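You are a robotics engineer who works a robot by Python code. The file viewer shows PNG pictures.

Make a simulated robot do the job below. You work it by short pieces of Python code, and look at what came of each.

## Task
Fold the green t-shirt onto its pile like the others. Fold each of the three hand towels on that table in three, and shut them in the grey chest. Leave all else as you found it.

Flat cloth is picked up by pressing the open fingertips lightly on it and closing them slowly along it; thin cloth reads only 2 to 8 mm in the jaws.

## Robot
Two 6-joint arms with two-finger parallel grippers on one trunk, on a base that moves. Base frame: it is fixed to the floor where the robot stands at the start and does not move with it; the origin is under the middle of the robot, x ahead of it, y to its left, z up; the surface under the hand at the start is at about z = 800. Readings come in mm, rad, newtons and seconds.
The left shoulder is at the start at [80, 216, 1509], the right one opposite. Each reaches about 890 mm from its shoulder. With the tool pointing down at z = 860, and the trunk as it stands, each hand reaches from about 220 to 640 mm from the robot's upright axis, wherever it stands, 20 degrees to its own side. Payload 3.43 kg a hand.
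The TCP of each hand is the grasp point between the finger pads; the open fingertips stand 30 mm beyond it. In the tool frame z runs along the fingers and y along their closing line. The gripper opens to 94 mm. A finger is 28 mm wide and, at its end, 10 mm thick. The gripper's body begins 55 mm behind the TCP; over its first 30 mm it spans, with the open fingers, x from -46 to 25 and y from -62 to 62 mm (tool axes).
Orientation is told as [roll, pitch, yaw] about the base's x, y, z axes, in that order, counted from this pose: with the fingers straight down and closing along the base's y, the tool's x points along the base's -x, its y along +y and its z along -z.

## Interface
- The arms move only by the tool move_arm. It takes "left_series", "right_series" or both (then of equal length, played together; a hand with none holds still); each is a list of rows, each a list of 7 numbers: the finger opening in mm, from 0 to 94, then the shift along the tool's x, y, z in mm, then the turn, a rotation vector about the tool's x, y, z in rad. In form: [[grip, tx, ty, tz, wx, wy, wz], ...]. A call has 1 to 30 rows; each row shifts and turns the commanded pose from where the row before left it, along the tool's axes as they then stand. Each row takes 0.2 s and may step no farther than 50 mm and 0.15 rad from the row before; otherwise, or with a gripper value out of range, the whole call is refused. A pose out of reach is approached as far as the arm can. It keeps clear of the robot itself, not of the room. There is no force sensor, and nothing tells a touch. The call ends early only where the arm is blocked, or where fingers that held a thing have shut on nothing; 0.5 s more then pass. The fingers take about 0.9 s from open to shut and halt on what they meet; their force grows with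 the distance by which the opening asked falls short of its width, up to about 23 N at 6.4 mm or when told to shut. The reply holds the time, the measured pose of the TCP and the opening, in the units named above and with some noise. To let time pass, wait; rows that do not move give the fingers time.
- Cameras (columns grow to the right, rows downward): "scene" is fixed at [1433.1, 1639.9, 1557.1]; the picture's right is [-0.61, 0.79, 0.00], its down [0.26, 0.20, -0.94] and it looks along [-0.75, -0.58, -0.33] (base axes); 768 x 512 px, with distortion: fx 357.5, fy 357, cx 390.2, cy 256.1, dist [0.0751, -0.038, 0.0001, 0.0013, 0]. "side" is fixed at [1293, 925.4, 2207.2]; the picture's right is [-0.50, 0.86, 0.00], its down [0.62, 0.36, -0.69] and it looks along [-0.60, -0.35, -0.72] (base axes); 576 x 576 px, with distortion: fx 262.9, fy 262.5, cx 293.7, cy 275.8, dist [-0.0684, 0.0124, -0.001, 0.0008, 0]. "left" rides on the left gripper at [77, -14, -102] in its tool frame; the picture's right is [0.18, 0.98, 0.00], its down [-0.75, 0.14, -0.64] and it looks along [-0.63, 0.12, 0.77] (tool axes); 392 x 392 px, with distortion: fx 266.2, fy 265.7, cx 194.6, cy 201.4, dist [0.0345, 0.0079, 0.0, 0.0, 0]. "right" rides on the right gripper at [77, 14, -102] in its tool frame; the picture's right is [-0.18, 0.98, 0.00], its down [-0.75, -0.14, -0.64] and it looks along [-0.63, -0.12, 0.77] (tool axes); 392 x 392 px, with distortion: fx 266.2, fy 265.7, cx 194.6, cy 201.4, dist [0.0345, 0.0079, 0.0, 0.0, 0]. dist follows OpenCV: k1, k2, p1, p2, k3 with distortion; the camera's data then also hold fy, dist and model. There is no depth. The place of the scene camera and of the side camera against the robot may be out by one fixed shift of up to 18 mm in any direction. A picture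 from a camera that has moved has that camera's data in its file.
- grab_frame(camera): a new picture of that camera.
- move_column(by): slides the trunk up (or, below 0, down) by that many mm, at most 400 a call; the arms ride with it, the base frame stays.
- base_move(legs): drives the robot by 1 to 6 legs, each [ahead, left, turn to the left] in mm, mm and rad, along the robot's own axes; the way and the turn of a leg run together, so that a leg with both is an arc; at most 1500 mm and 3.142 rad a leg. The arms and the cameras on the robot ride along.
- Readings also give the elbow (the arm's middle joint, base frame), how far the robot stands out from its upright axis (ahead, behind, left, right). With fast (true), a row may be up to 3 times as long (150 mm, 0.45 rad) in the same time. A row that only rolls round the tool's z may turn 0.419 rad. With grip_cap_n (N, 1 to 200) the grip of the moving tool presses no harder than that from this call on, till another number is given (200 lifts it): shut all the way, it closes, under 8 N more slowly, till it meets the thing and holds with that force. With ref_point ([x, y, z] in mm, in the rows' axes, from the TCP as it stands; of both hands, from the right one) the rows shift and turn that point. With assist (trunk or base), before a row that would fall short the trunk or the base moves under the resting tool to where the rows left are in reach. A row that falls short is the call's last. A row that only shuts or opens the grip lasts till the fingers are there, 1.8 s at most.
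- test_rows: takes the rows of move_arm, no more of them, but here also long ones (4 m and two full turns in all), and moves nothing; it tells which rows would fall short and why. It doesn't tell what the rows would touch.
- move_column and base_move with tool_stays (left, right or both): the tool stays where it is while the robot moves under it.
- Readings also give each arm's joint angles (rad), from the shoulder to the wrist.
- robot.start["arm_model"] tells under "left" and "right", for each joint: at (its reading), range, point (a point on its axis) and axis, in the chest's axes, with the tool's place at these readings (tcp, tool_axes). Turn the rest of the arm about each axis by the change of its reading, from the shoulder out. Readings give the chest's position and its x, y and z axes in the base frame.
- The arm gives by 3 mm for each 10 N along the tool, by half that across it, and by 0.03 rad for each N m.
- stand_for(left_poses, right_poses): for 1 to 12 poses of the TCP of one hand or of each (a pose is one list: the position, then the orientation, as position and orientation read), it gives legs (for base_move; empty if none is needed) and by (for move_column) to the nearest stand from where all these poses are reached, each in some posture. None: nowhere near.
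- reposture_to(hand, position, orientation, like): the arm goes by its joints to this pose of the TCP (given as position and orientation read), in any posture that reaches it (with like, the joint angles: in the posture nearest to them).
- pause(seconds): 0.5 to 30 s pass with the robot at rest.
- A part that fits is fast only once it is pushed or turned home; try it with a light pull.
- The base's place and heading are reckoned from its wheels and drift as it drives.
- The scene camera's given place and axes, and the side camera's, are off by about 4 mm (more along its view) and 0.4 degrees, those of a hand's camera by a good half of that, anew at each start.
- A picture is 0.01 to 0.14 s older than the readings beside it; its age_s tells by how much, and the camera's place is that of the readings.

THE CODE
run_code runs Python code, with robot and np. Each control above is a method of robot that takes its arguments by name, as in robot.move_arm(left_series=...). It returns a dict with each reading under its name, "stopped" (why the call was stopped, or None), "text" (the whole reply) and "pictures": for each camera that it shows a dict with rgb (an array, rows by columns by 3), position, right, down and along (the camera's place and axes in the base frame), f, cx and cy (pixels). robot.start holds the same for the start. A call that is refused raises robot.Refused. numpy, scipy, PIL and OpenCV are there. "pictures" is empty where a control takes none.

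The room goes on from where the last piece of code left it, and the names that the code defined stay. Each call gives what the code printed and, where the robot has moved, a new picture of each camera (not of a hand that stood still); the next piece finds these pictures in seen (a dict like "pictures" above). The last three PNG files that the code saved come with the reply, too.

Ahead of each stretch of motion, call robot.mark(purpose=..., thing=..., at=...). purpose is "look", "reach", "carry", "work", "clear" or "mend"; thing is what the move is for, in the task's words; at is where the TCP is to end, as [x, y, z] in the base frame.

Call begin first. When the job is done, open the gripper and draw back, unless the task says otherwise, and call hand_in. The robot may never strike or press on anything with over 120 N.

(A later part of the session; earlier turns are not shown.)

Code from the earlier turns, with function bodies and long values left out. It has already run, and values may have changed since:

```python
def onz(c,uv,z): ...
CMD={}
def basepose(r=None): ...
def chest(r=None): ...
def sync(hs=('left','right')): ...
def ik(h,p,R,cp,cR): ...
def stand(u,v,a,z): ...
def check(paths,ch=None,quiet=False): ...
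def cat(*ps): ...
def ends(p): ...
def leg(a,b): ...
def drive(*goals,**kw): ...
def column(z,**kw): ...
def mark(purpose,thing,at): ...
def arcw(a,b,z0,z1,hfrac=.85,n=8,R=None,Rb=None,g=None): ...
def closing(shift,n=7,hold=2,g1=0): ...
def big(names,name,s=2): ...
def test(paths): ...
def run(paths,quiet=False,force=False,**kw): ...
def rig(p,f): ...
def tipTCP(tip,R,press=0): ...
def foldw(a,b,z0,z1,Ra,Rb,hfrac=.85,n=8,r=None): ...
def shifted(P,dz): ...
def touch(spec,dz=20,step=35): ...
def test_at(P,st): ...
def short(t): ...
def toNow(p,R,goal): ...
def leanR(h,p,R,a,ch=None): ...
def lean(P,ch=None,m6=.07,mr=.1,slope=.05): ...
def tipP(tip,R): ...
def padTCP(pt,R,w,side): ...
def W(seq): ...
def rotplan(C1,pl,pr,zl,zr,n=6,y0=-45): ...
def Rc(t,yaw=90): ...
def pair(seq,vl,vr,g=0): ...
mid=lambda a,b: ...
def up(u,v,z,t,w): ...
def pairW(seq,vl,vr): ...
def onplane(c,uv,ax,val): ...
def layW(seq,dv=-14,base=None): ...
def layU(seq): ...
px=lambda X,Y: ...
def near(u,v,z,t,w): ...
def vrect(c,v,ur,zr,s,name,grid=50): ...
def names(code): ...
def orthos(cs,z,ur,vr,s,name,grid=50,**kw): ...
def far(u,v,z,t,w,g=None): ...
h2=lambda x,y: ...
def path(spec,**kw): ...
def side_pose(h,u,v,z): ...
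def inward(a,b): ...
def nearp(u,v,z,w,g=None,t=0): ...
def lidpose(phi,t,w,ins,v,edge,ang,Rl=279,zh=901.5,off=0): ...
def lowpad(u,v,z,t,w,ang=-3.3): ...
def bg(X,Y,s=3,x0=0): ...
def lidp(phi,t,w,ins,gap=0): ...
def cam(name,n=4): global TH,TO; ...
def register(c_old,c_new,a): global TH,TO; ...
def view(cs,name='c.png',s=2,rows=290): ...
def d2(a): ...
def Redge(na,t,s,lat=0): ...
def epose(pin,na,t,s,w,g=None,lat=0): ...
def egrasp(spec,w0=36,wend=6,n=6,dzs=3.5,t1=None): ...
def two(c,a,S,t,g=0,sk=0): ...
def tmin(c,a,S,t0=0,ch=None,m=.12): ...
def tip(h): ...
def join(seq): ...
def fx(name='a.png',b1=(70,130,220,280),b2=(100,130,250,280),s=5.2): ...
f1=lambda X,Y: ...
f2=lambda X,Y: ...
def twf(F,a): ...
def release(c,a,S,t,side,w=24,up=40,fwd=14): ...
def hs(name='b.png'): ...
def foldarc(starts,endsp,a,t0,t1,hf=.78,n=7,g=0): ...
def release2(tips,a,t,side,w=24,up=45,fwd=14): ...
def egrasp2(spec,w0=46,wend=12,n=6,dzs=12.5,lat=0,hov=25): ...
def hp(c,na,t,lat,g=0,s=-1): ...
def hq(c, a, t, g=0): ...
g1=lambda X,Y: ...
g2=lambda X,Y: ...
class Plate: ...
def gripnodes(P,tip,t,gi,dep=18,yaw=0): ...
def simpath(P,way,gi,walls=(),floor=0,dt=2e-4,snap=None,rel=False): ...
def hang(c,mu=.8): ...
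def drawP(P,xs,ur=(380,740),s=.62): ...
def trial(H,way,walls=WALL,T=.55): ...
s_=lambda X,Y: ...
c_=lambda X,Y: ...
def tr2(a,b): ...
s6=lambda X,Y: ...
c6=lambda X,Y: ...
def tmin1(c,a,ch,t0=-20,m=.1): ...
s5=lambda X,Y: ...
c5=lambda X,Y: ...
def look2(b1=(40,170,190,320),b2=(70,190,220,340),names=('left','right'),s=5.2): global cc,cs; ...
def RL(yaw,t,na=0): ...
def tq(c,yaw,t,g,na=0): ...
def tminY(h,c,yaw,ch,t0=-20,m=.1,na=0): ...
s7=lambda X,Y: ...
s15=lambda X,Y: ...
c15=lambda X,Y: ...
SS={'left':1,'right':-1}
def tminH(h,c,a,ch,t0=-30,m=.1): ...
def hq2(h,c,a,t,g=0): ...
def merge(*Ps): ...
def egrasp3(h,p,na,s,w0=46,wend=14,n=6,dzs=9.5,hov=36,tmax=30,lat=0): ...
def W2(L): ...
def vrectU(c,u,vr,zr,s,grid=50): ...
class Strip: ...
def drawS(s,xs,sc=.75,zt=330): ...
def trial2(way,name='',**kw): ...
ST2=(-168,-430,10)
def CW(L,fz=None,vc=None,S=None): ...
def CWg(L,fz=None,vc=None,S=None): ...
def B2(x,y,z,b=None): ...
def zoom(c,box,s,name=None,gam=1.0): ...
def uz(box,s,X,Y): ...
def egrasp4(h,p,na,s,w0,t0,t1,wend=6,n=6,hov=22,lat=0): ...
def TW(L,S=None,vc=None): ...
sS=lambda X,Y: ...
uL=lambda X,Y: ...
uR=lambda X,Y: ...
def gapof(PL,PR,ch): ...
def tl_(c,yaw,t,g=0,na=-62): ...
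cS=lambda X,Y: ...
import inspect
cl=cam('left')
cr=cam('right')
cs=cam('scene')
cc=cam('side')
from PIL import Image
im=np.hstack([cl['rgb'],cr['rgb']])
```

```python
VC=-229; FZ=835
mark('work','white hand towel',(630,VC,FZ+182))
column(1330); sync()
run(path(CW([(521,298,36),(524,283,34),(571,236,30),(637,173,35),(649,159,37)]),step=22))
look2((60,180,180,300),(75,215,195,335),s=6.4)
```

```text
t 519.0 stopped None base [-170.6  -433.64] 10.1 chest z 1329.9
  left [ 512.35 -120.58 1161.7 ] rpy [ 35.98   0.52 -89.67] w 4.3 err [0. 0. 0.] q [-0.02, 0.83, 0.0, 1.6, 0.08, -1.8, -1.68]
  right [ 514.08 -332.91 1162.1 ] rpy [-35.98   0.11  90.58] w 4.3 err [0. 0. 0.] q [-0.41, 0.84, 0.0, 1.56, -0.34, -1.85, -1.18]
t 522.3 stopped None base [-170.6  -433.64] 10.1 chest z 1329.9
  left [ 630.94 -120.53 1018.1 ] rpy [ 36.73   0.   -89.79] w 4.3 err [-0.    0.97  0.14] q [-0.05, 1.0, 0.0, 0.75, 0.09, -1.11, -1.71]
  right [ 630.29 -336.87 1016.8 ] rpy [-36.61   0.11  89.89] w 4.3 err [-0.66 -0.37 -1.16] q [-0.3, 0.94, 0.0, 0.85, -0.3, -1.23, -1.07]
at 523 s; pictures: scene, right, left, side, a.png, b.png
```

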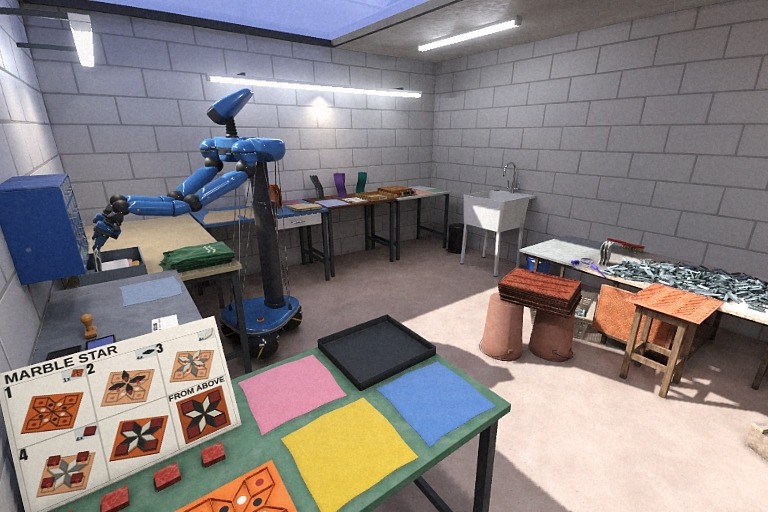

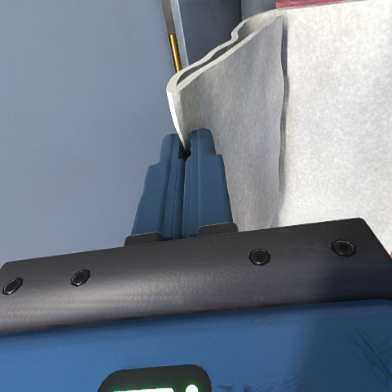

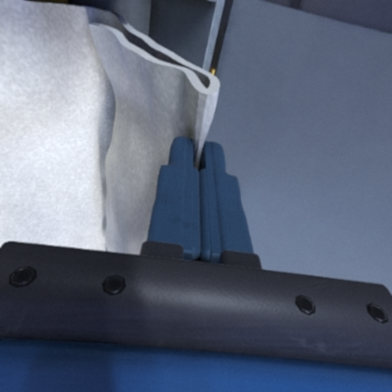

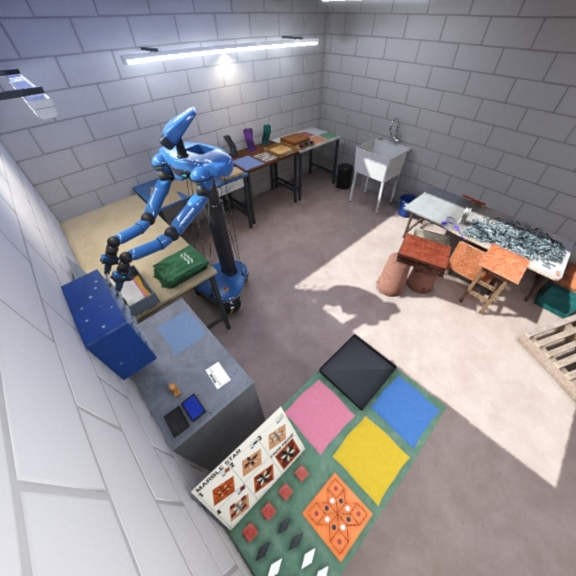

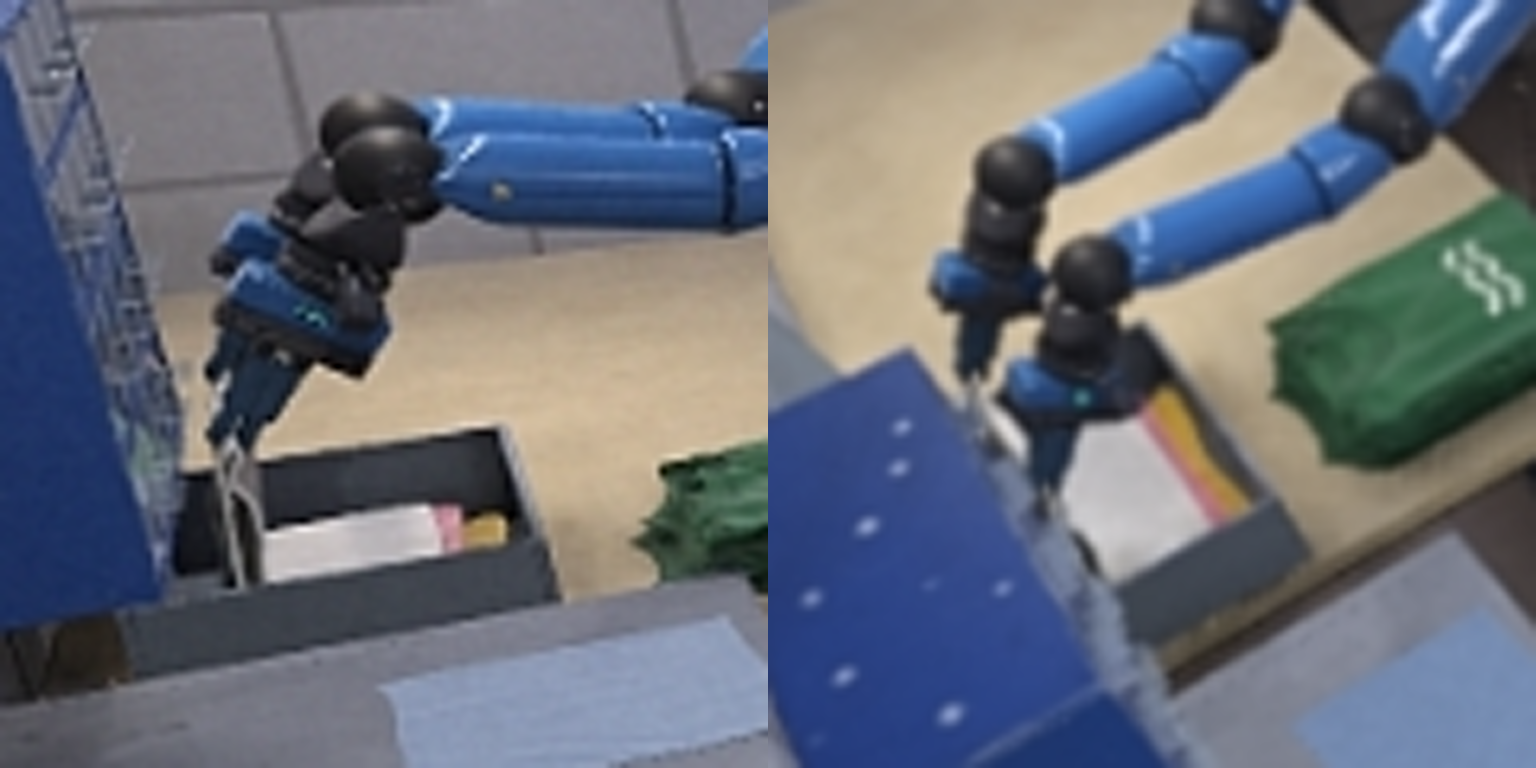

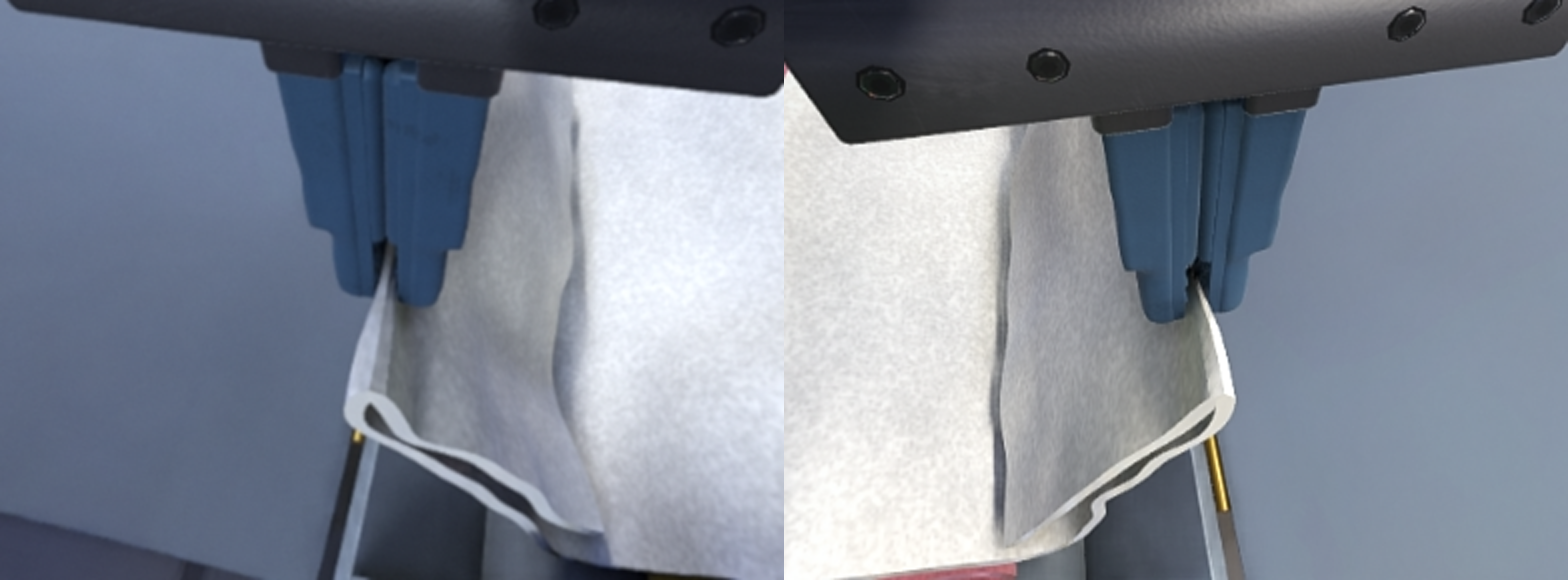

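```python
mark('work','white hand towel',(560,VC,FZ+105))
run(path(CW([(634,148,32),(602,115,25),(568,77,17)]),step=16))
look2((60,180,180,300),(75,215,195,335),s=6.4)
```

```text
t 525.2 stopped None base [-170.6  -433.64] 10.1 chest z 1329.9
  left [ 559.25 -120.52  940.5 ] rpy [ 17.19   0.11 -90.02] w 4.3 err [ 0.02  0.98 -0.19] q [-0.04, 0.94, 0.0, 0.72, 0.04, -1.36, -1.71]
  right [ 558.49 -337.53  939.8 ] rpy [-17.02  -0.11  90.01] w 4.3 err [-0.74 -1.03 -0.89] q [-0.31, 0.89, 0.0, 0.82, -0.14, -1.44, -1.08]
at 525 s; pictures: scene, right, left, side, a.png, b.png
```

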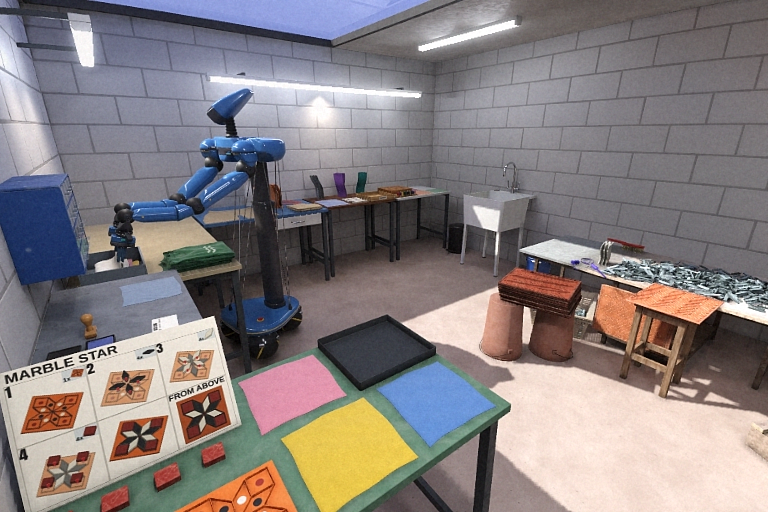

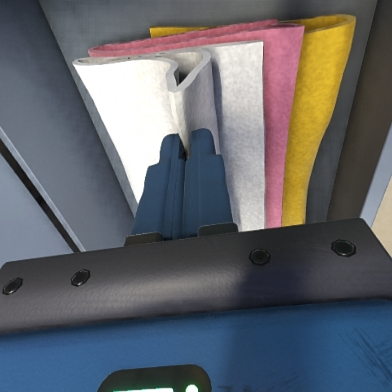

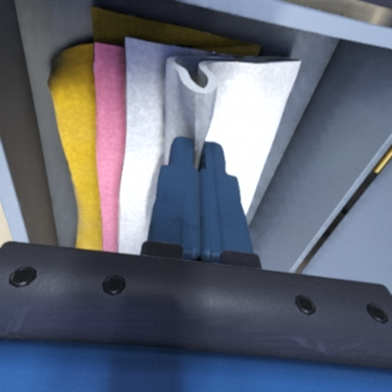

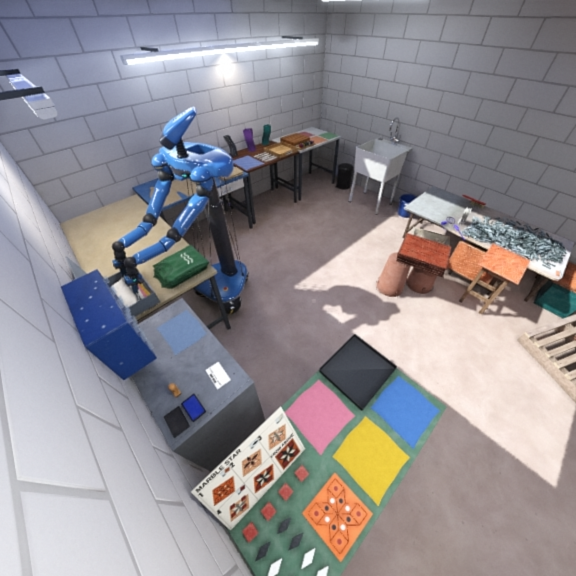

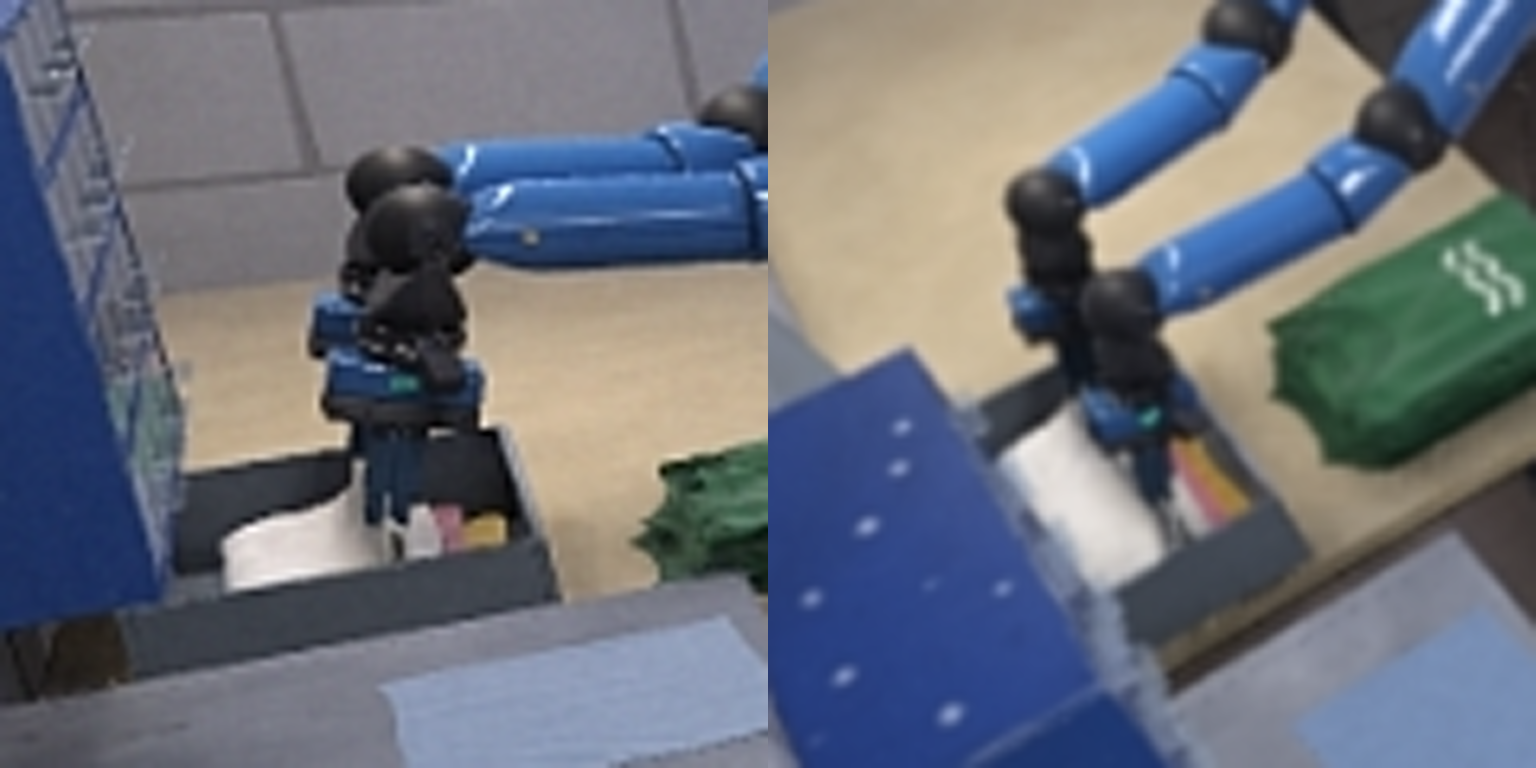

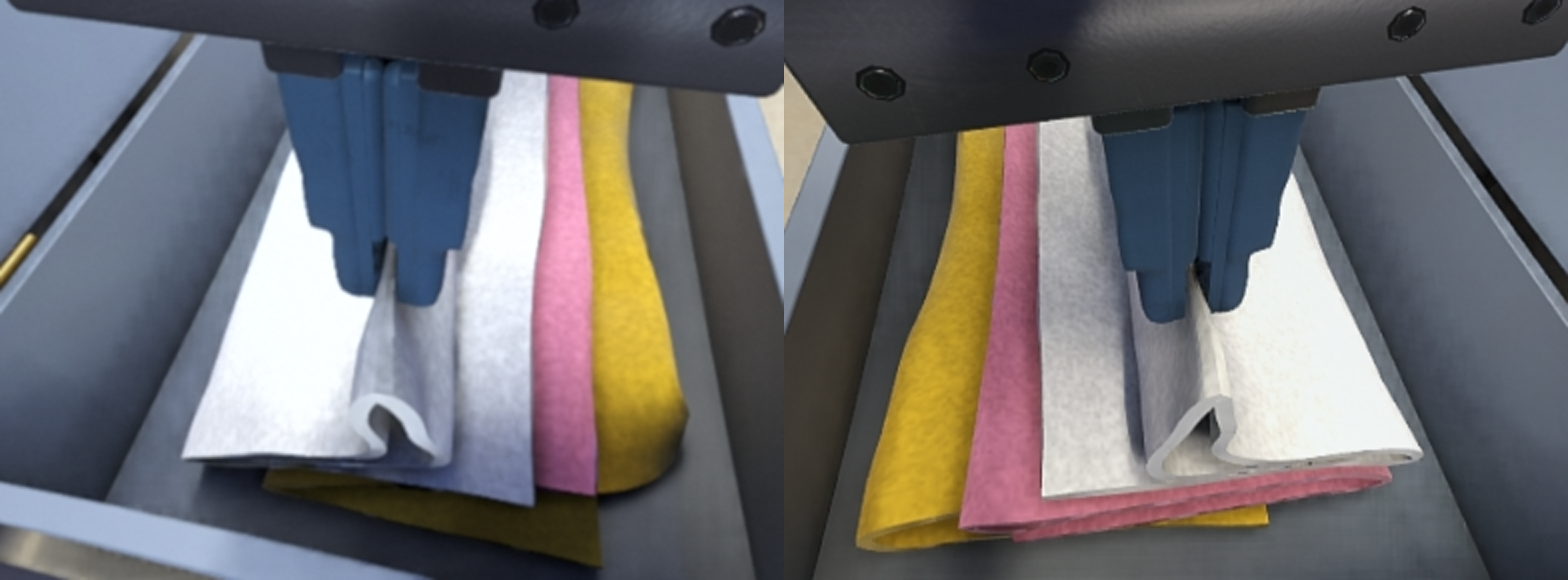

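```python
cl=cam('left'); cr=cam('right')
for z in (828,836): print(z,'bottom edge',onz(cl,bg(534,505,2,0),z),onz(cr,bg(1043,495,2,784),z),'pink',onz(cl,bg(596,492,2,0),z-5),onz(cr,bg(962,528,2,784),z-5))
for z in (845,858): print(z,'far fold',onz(cl,bg(185,458,2,0),z),onz(cr,bg(1422,455,2,784),z))
print('rim inner front',onz(cl,bg(728,100,2,0),900),onz(cl,bg(783,290,2,0),900),onz(cr,bg(840,150,2,784),900),onz(cr,bg(786,310,2,784),900))
print('rim left inner',onz(cl,bg(10,485,2,0),900),onz(cl,bg(420,575,2,0),900))
for v in (-374,): print('side profile R',[np.round(onplane(cr,bg(x,y,2,784),1,v)[0][[0,2]]) for x,y in [(1218,400),(1222,445),(1240,460),(1330,465),(1422,455),(1150,465),(1175,478),(1043,495),(1300,472)]])
```

```text
828 bottom edge [[537.51 -81.52 828.  ]] [[ 539.12 -374.2   828.  ]] pink [[518.5  -88.93 823.  ]] [[ 515.24 -378.51  823.  ]]
836 bottom edge [[536.64 -80.04 836.  ]] [[ 538.19 -375.82  836.  ]] pink [[518.37 -87.2  831.  ]] [[ 515.24 -379.92  831.  ]]
845 far fold [[663.35 -77.01 845.  ]] [[ 678.25 -382.29  845.  ]]
858 far fold [[653.15 -74.7  858.  ]] [[ 666.93 -384.59  858.  ]]
rim inner front [[ 472.24 -187.82  900.  ]] [[ 473.6  -120.52  900.  ]] [[ 475.85 -292.67  900.  ]] [[ 474.92 -343.47  900.  ]]
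rim left inner [[673.73 -55.45 900.  ]] [[552.43 -52.75 900.  ]]
side profile R [array([574., 902.]), array([592., 859.]), array([608., 835.]), array([664., 804.]), array([719., 798.]), array([571., 846.]), array([587., 822.]), array([539., 827.]), array([652., 799.])]
at 525 s; pictures: none, as the robot has not moved
```

```python
mark('work','white hand towel',(519,VC,FZ+52))
run(path(CW([(545,49,13),(523,23,10)]),step=12))
mark('clear','white hand towel',(515,VC,FZ+105))
run(cat(CWg([(523,23,10,12),(522,24,10,20),(522,26,10,20)]),path(CWg([(521,45,10,20),(521,75,10,20)]),step=16,starts={h:CWg([(522,26,10,20)])[h][0] for h in SS})))
look2((60,180,180,300),(75,215,195,335),s=6.4)
```

```text
t 527.0 stopped None base [-170.6  -433.64] 10.1 chest z 1329.9
  left [ 517.59 -121.22  887.2 ] rpy [  9.8   -0.23 -90.07] w 4.3 err [-0.2   0.28 -0.34] q [-0.04, 0.87, 0.0, 0.71, 0.03, -1.41, -1.71]
  right [ 517.57 -336.94  886.6 ] rpy [-10.08   0.11  89.89] w 4.3 err [-0.22 -0.44 -0.94] q [-0.32, 0.82, 0.0, 0.8, -0.09, -1.46, -1.06]
t 533.8 stopped None base [-170.7  -433.67] 10.1 chest z 1329.8
  left [ 515.32 -120.69  939.3 ] rpy [ 10.03   0.   -90.07] w 20.5 err [-0.47  0.81 -0.24] q [-0.04, 0.85, 0.0, 0.91, 0.02, -1.59, -1.71]
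  right [ 515.52 -336.75  938.6 ] rpy [-10.08   0.11  90.01] w 20.5 err [-0.27 -0.25 -0.94] q [-0.32, 0.82, 0.0, 0.97, -0.09, -1.63, -1.08]
at 534 s; pictures: scene, right, left, side, a.png, b.png
```

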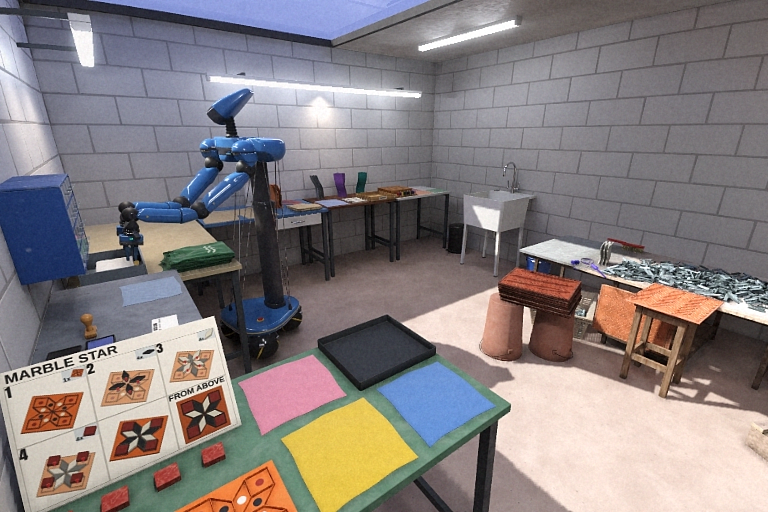

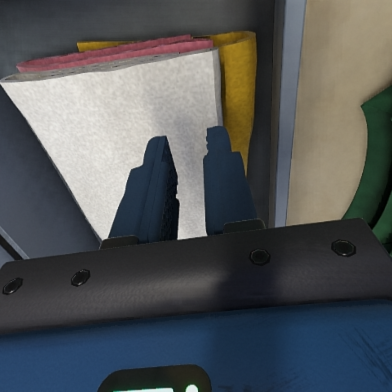

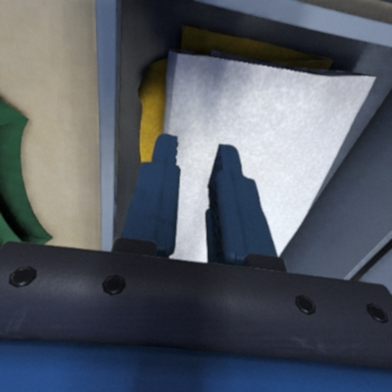

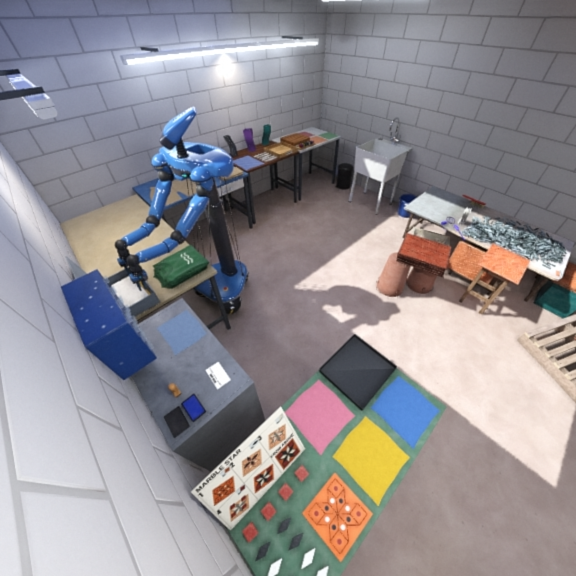

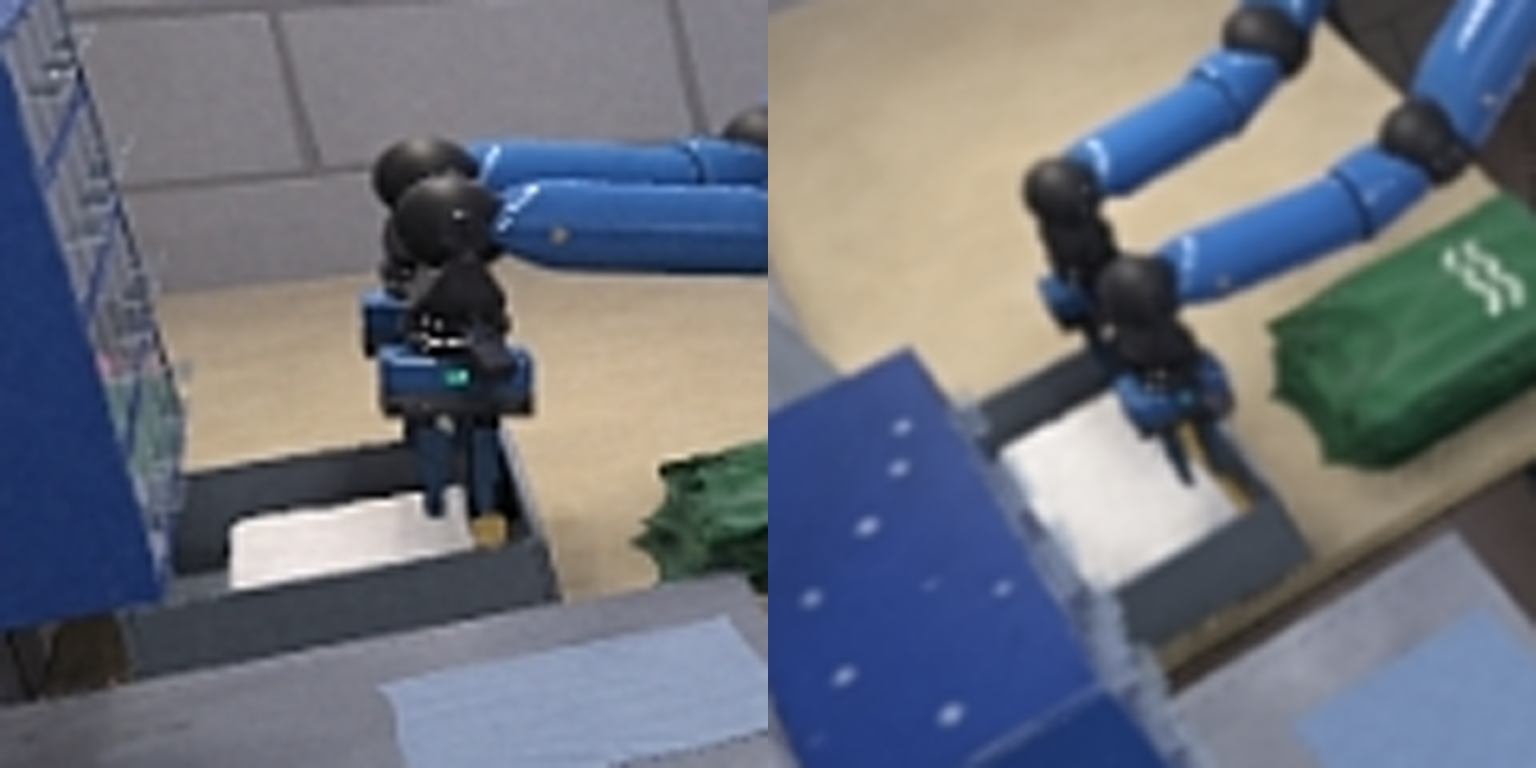

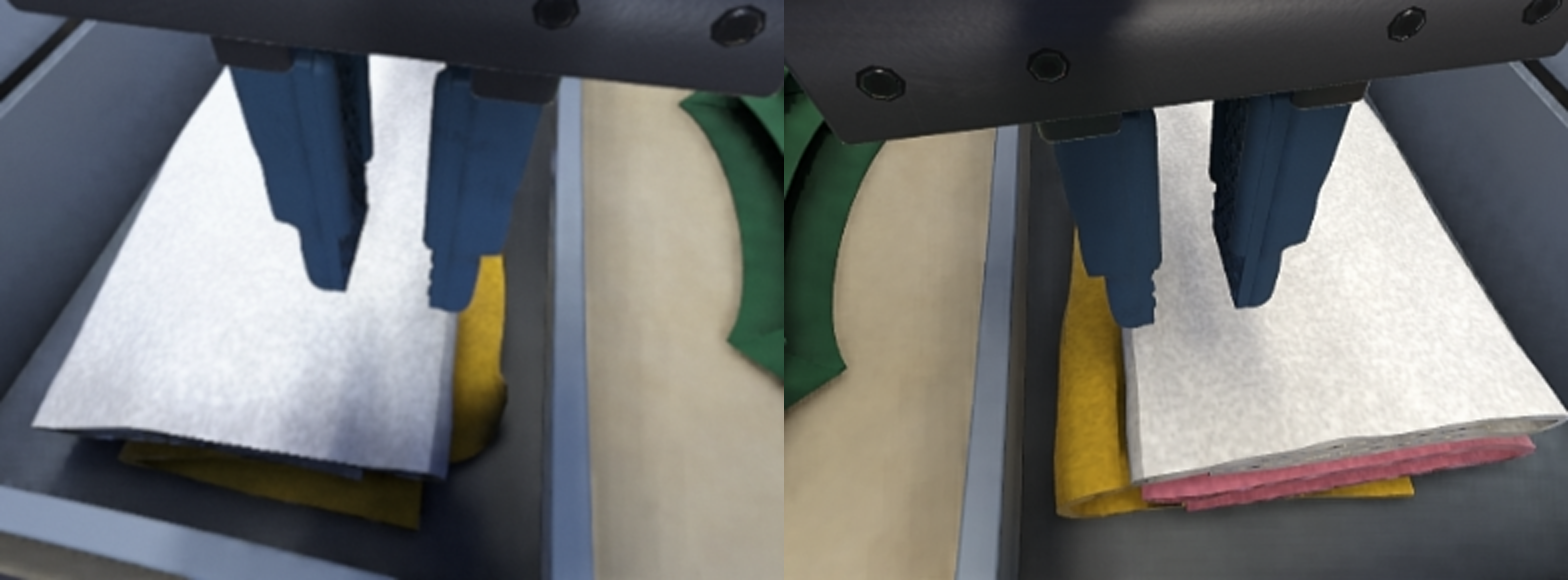

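```python
cl=cam('left'); cr=cam('right'); cs=cam('scene'); cc=cam('side')
for z in (840,850,860): print(z,'near',onz(cl,bg(447,474,2,0),z),onz(cr,bg(1130,482,2,784),z),'far',onz(cl,bg(33,427,2,0),z),onz(cr,bg(1567,420,2,784),z))
print('rim front in/out L',onz(cl,bg(553,500,2,0),900),onz(cl,bg(591,500,2,0),900),onz(cl,bg(560,90,2,0),900),onz(cl,bg(581,90,2,0),900))
print('rim front in/out R',onz(cr,bg(991,500,2,784),900),onz(cr,bg(961,500,2,784),900),onz(cr,bg(1019,135,2,784),900),onz(cr,bg(999,135,2,784),900))
print('rim left',onz(cl,bg(5,488,2,0),900),onz(cl,bg(400,575,2,0),900),onz(cl,bg(5,530,2,0),900))
vrect(cs,-375,(440,740),(790,930),4,'a.png',20)
im=np.hstack([cl['rgb'][:200,:],cr['rgb'][:200,:]]); 
Image.fromarray(cr['rgb'][15:125,0:270]).resize((1620,660),Image.BICUBIC).save('b.png')
Image.fromarray((np.clip((cl['rgb'][15:125,122:392]/255.)**.6,0,1)*255).astype(np.uint8)).resize((1620,660),Image.BICUBIC).save('c.png')
```

```text
840 near [[507.44 -84.16 840.  ]] [[ 510.05 -376.49  840.  ]] far [[669.98 -78.29 840.  ]] [[ 684.4  -379.58  840.  ]]
850 near [[506.21 -82.1  850.  ]] [[ 508.71 -378.42  850.  ]] far [[660.51 -76.53 850.  ]] [[ 674.16 -381.36  850.  ]]
860 near [[504.98 -80.04 860.  ]] [[ 507.37 -380.36  860.  ]] far [[651.05 -74.77 860.  ]] [[ 663.92 -383.14  860.  ]]
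rim front in/out L [[476.98 -70.44 900.  ]] [[469.27 -71.74 900.  ]] [[ 473.13 -205.96  900.  ]] [[ 465.72 -205.75  900.  ]]
rim front in/out R [[ 472.6  -386.64  900.  ]] [[ 466.68 -385.6   900.  ]] [[ 477.71 -277.1   900.  ]] [[ 471.17 -277.03  900.  ]]
rim left [[610.73 -53.74 900.  ]] [[507.62 -52.22 900.  ]] [[604.1  -45.93 900.  ]]
at 534 s; pictures: a.png, b.png, c.png
```

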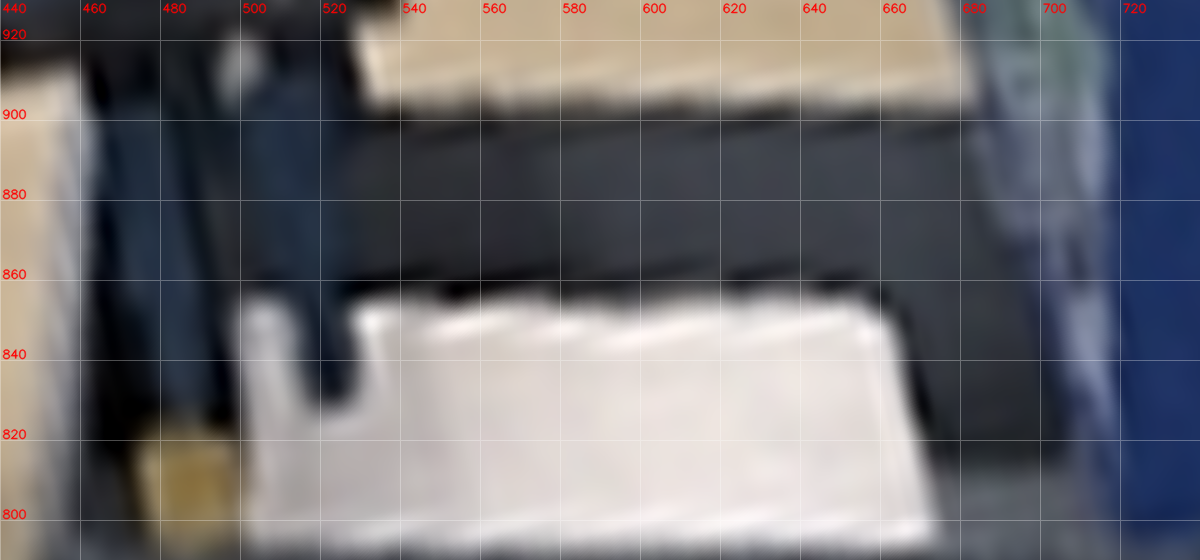

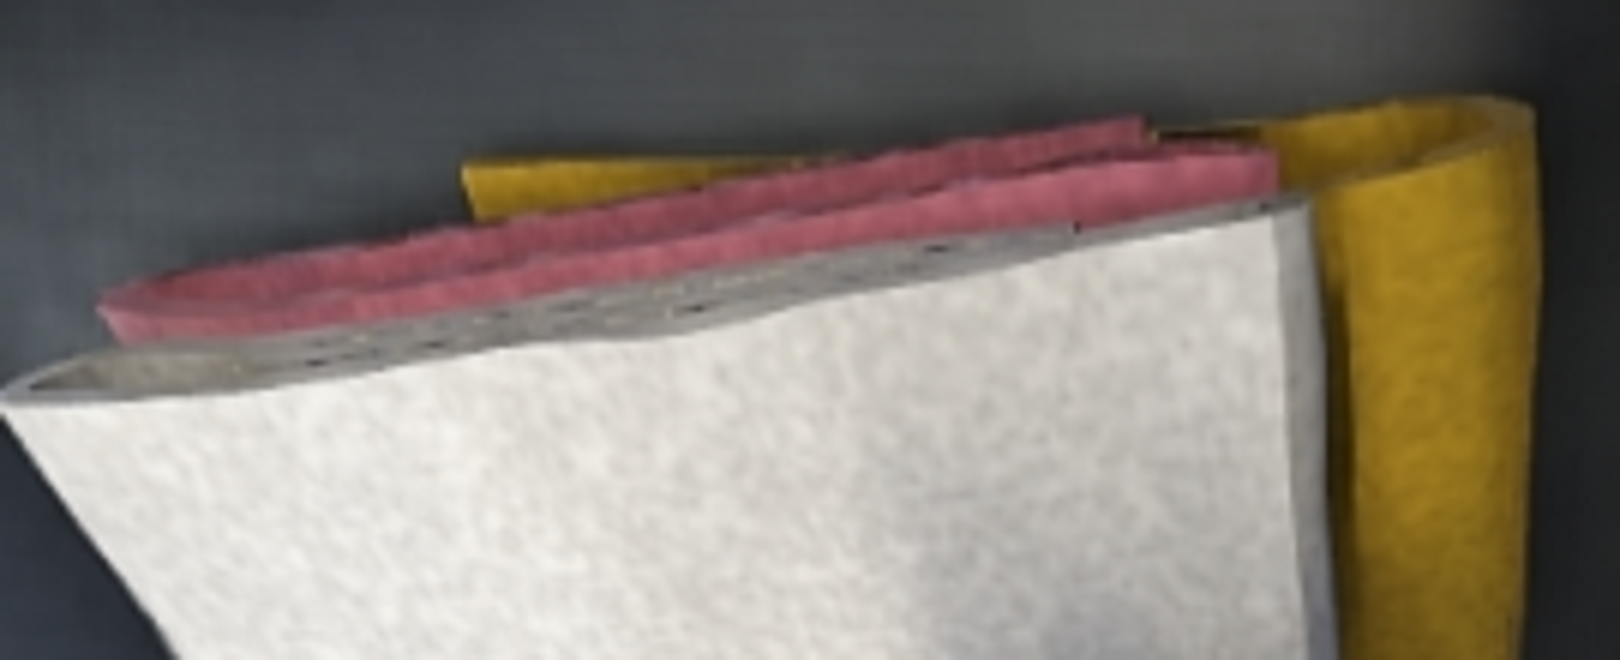

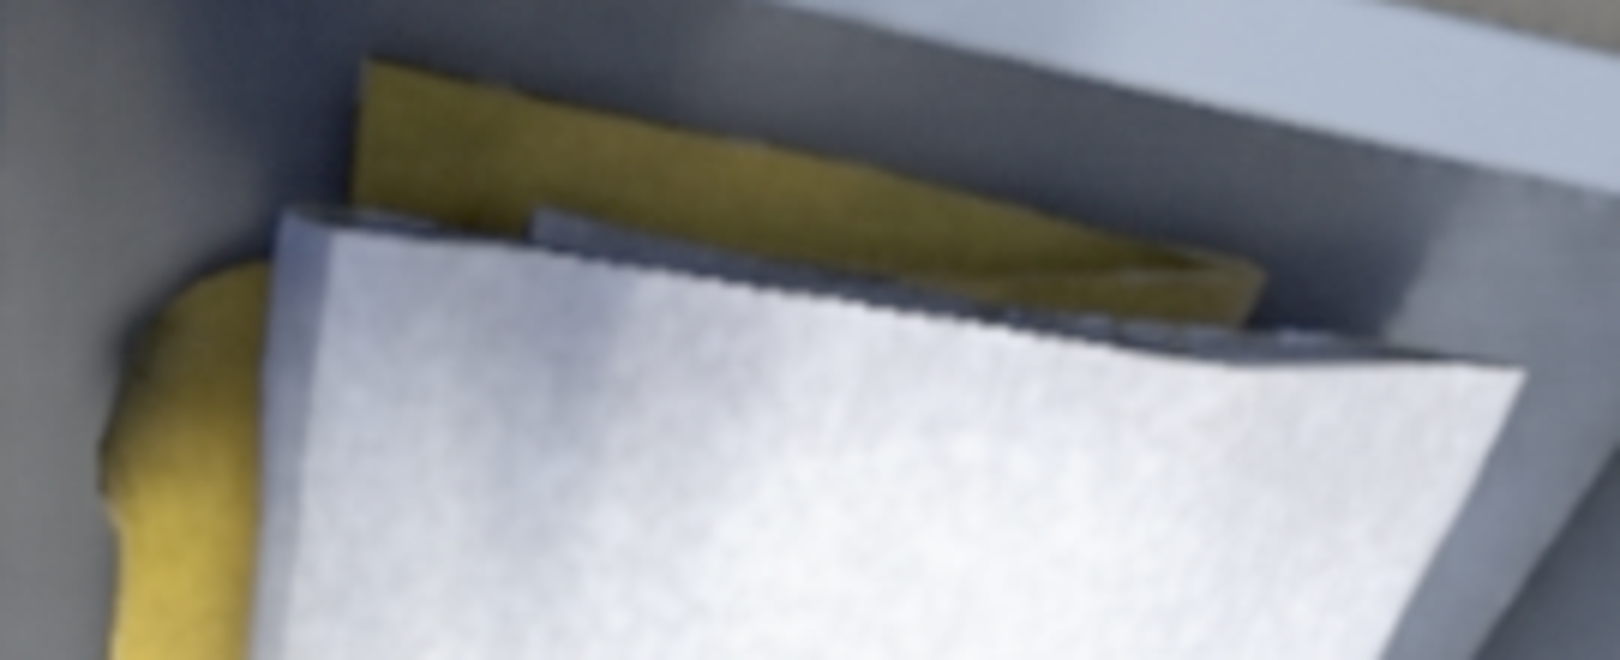

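```python
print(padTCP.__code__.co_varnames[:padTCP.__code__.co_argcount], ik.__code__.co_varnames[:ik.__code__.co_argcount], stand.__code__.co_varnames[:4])
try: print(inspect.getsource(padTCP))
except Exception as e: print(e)
HG=np.array([731.,902.]); RLID=282.
def ledge(phi,r=RLID): ph=np.radians(phi); return HG+r*np.array([-np.cos(ph),np.sin(ph)])
def fork(h,u,v,z,t,w,which):
    """(u,z): inner tip corner of the upper (+1) or lower (-1) pad"""
    R=Redge(0,t,SS[h]); tt=np.radians(t); upv=np.array([np.cos(tt),0,np.sin(tt)])
    return (np.array([u,v,z],float)-which*w/2*upv-30*R[:,2],R,w)
def lidposes(h,v,t0,t1):
    out=[fork(h,780,v,1184,t0,36,1)]
    for phi in (85,60,35,15,0):
        e=ledge(phi,RLID-(22 if phi>30 else 10)); out.append(fork(h,e[0],v,e[1]-4,t0+(t1-t0)*(100-phi)/100,36,-1))
    return out
b=basepose(); print(b)
res=[]
for h,vs in (('left',(-120,-170,-210,-260)),('right',(-385,-360))):
  for v in vs:
    for Hs in (1200,1260,1330,1400):
      for t0 in (50,60,70,80):
        for t1 in (45,55,65):
          ch=stand(b[0],b[1],np.degrees(b[2]),Hs)
          ms=[ik(h,p,R,*ch)[3] for p,R,g in lidposes(h,v,t0,t1)]
          m=[min(x.values()) for x in ms]; i=int(np.argmin(m))
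          res.append((round(float(min(m)),3),h,v,Hs,t0,t1,i,min(ms[i],key=ms[i].get)))
res.sort(reverse=True)
for h in SS:
    for r in [r for r in res if r[1]==h][:14]: print(r)
print([r for r in res if r[3]==1330][:10])
```

```text
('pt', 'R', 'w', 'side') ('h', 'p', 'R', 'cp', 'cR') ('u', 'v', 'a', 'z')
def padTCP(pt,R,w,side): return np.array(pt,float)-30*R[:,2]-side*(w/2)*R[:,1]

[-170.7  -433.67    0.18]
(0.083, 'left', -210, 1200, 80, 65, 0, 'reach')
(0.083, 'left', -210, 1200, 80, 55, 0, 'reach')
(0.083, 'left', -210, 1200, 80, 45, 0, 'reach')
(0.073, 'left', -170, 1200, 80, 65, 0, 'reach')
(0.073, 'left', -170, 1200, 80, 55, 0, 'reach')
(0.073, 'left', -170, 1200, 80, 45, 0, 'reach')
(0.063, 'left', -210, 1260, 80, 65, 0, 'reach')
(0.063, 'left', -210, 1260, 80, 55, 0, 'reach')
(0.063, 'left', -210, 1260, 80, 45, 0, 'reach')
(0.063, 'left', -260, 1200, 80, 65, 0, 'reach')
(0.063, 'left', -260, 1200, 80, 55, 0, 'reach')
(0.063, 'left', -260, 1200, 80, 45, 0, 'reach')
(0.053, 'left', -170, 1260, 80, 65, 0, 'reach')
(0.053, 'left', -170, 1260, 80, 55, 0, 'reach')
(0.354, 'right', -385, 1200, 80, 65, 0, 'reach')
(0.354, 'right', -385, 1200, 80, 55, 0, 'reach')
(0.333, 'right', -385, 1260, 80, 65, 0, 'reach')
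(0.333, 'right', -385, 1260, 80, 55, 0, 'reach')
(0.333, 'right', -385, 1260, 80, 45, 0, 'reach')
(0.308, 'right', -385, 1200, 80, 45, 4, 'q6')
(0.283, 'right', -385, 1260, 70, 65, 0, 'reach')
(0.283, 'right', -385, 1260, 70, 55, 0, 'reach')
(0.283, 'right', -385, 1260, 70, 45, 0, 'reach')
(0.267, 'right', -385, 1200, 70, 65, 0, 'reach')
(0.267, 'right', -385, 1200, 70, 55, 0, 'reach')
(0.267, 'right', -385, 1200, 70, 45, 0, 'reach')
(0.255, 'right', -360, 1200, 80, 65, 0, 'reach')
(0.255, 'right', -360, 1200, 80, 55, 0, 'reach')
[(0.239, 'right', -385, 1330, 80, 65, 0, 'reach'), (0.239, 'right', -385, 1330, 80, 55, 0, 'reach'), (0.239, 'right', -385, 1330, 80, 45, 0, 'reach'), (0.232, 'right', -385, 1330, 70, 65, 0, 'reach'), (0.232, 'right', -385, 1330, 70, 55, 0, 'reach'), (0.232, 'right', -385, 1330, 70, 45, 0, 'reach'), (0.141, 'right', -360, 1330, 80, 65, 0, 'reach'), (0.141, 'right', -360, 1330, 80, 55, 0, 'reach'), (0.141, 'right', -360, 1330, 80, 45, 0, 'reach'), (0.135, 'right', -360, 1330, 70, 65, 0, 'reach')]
at 534 s; pictures: none, as the robot has not moved
```

```python
print('back rim R',onz(cr,bg(1527,72,2,784),900),onz(cr,bg(1566,112,2,784),900),' L',onz(cl,bg(75,28,2,0),900),onz(cl,bg(3,105,2,0),900))
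sync(); VLID=-388
for t0 in (58,62,66):
  for v in (-380,-388,-395):
    ch=chest(); p,R,g=fork('right',782,v,1183,t0,44,1); print(t0,v,{k:round(float(x),2) for k,x in ik('right',p,R,*ch)[3].items()})
spec={'right':[hq2('right',(545,-350,985),0,22,30),hq2('right',(610,-375,1095),0,46,44),fork('right',722,VLID,1203,62,44,1)],
      'left':[hq2('left',(500,-122,975),0,12,35),hq2('left',(410,-125,1015),0,12,55),hq2('left',(320,-130,1025),0,12,70)]}
P=path(spec,step=30,rstep=.11); print(len(P['left']),test(P)); check(P)
```

```text
back rim R [[ 724.49 -235.61  900.  ]] [[ 724.57 -265.47  900.  ]]  L [[ 732.02 -263.86  900.  ]] [[ 730.   -199.59  900.  ]]
58 -380 {'reach': 0.1, 'q1': 1.67, 'q2': 0.92, 'q4': 2.0, 'q6': 1.13, 'q7': 1.92}
58 -388 {'reach': 0.13, 'q1': 1.68, 'q2': 0.94, 'q4': 1.95, 'q6': 1.11, 'q7': 1.89}
58 -395 {'reach': 0.16, 'q1': 1.69, 'q2': 0.96, 'q4': 1.91, 'q6': 1.1, 'q7': 1.87}
62 -380 {'reach': 0.16, 'q1': 1.66, 'q2': 0.98, 'q4': 1.92, 'q6': 1.17, 'q7': 1.94}
62 -388 {'reach': 0.19, 'q1': 1.67, 'q2': 1.0, 'q4': 1.88, 'q6': 1.16, 'q7': 1.91}
62 -395 {'reach': 0.21, 'q1': 1.68, 'q2': 1.01, 'q4': 1.85, 'q6': 1.14, 'q7': 1.89}
66 -380 {'reach': 0.2, 'q1': 1.66, 'q2': 1.03, 'q4': 1.87, 'q6': 1.22, 'q7': 1.97}
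66 -388 {'reach': 0.23, 'q1': 1.67, 'q2': 1.04, 'q4': 1.83, 'q6': 1.21, 'q7': 1.95}
66 -395 {'reach': 0.25, 'q1': 1.68, 'q2': 1.06, 'q4': 1.8, 'q6': 1.21, 'q7': 1.93}
12 left hand would fall short: row 6, 7, 8, 9, 10, 11, 12 (row 6: joint 5 at its end (1 is at the shoulder); short by 9.0 mm and 0.0 rad; the last pose is in reach with the trunk moved by 150.0 mm; with assist the robot looks for a place from which the rows are in reach)
right 12 rows {} elbow z 1093
left 12 rows {'q6': (-0.3, 11)} elbow z 1020
arm gap 216 at 0
at 534 s; pictures: scene, side
```

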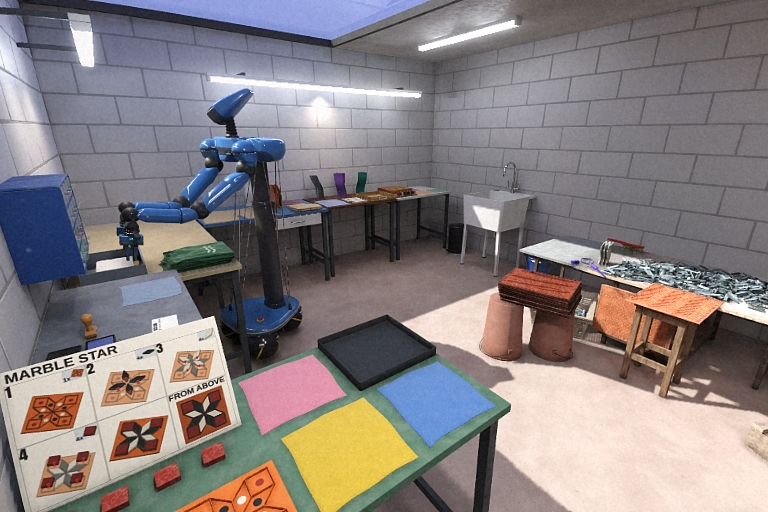

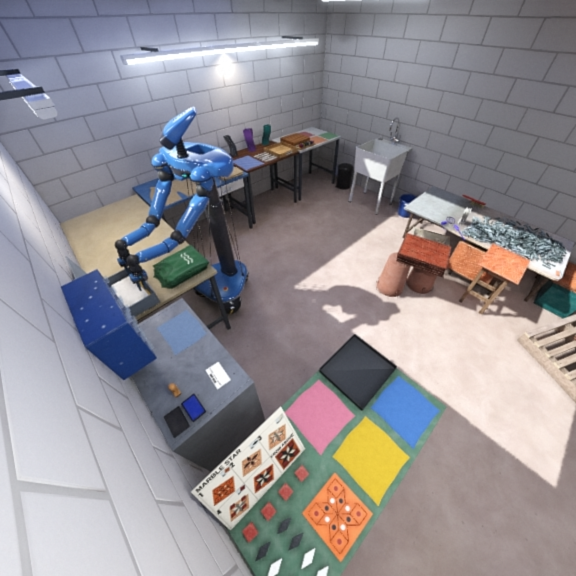

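```python
spec={'right':[hq2('right',(545,-350,985),0,22,30),hq2('right',(610,-375,1095),0,46,44),fork('right',722,VLID,1203,64,44,1)],
      'left':[hq2('left',(500,-122,972),0,22,35),hq2('left',(430,-118,1005),0,33,55),hq2('left',(360,-110,1015),0,42,70)]}
P=path(spec,step=30,rstep=.11); print(len(P['left']),test(P)); check(P)
for p,R,g in P['left'][::3]+P['left'][-1:]: 
    r=ik('left',p,R,*chest()); print(np.round(p),[np.round(x) for x in r[1:3]],{k:round(float(x),2) for k,x in r[3].items()})
```

```text
12 every row is in reach
right 12 rows {} elbow z 1093
left 12 rows {'q6': (0.26, 6)} elbow z 981
arm gap 216 at 0
[ 512. -121.  954.] [array([ 155., -165., 1106.]), array([ 468., -121., 1154.])] {'reach': 0.55, 'q1': 1.83, 'q2': 1.36, 'q4': 1.54, 'q6': 0.38, 'q7': 1.29}
[ 476. -122. 1009.] [array([ 107., -167., 1056.]), array([ 391., -122., 1196.])] {'reach': 1.39, 'q1': 1.85, 'q2': 1.55, 'q4': 1.04, 'q6': 0.29, 'q7': 1.29}
[ 417. -118. 1030.] [array([  52., -169., 1016.]), array([ 307., -118., 1203.])] {'reach': 2.21, 'q1': 1.85, 'q2': 1.58, 'q4': 0.69, 'q6': 0.26, 'q7': 1.28}
[ 365. -113. 1036.] [array([  -1., -173.,  991.]), array([ 236., -113., 1196.])] {'reach': 2.83, 'q1': 1.8, 'q2': 1.42, 'q4': 0.45, 'q6': 0.29, 'q7': 1.26}
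[ 340. -110. 1037.] [array([ -30., -177.,  981.]), array([ 203., -110., 1190.])] {'reach': 3.11, 'q1': 1.77, 'q2': 1.34, 'q4': 0.35, 'q6': 0.32, 'q7': 1.24}
at 534 s; pictures: scene, side
```

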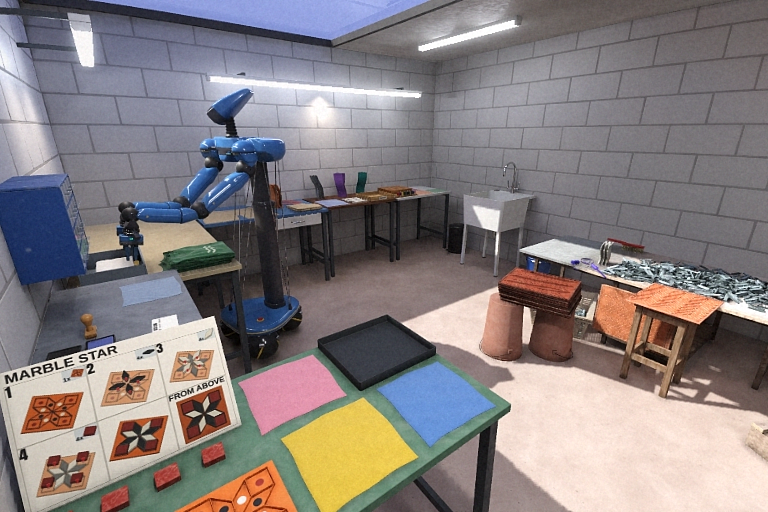

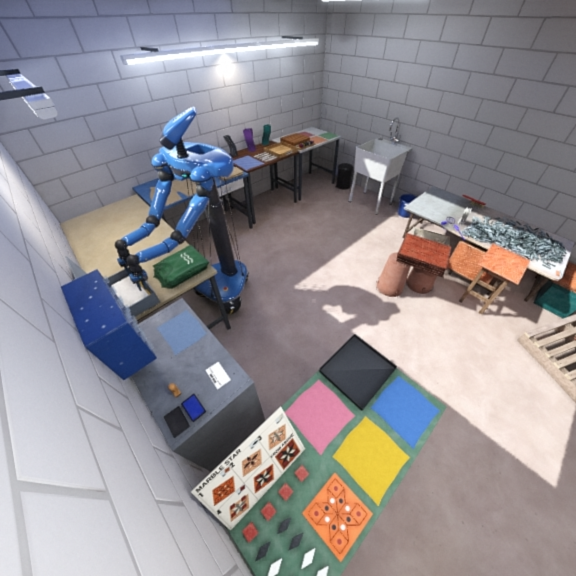

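```python
spec['left'][-1]=hq2('left',(378,-112,1018),0,41,70)
P=path(spec,step=30,rstep=.11)
mark('reach','lid of the grey chest',spec['right'][-1][0])
run(P)
cr1=cam('right'); cl1=cam('left')
Image.fromarray(np.hstack([cl1['rgb'][::-1,::-1],cr1['rgb'][::-1,::-1]])).resize((1568,784),Image.BICUBIC).save('a.png')
```

```text
t 536.9 stopped None base [-170.7  -433.67] 10.1 chest z 1329.9
  left [ 358.15 -112.38 1040.6 ] rpy [ 40.79  -0.23 -89.9 ] w 71.0 err [-0.16 -0.38 -0.04] q [0.08, 0.25, 0.0, 2.15, 0.17, -1.7, -1.74]
  right [ 686.17 -388.94 1196.8 ] rpy [-64.    -0.11  90.01] w 43.2 err [ 0.77 -0.94  0.42] q [-0.23, 0.95, 0.0, 1.18, -0.42, -1.09, -1.18]
at 537 s; pictures: scene, right, left, side, a.png
```

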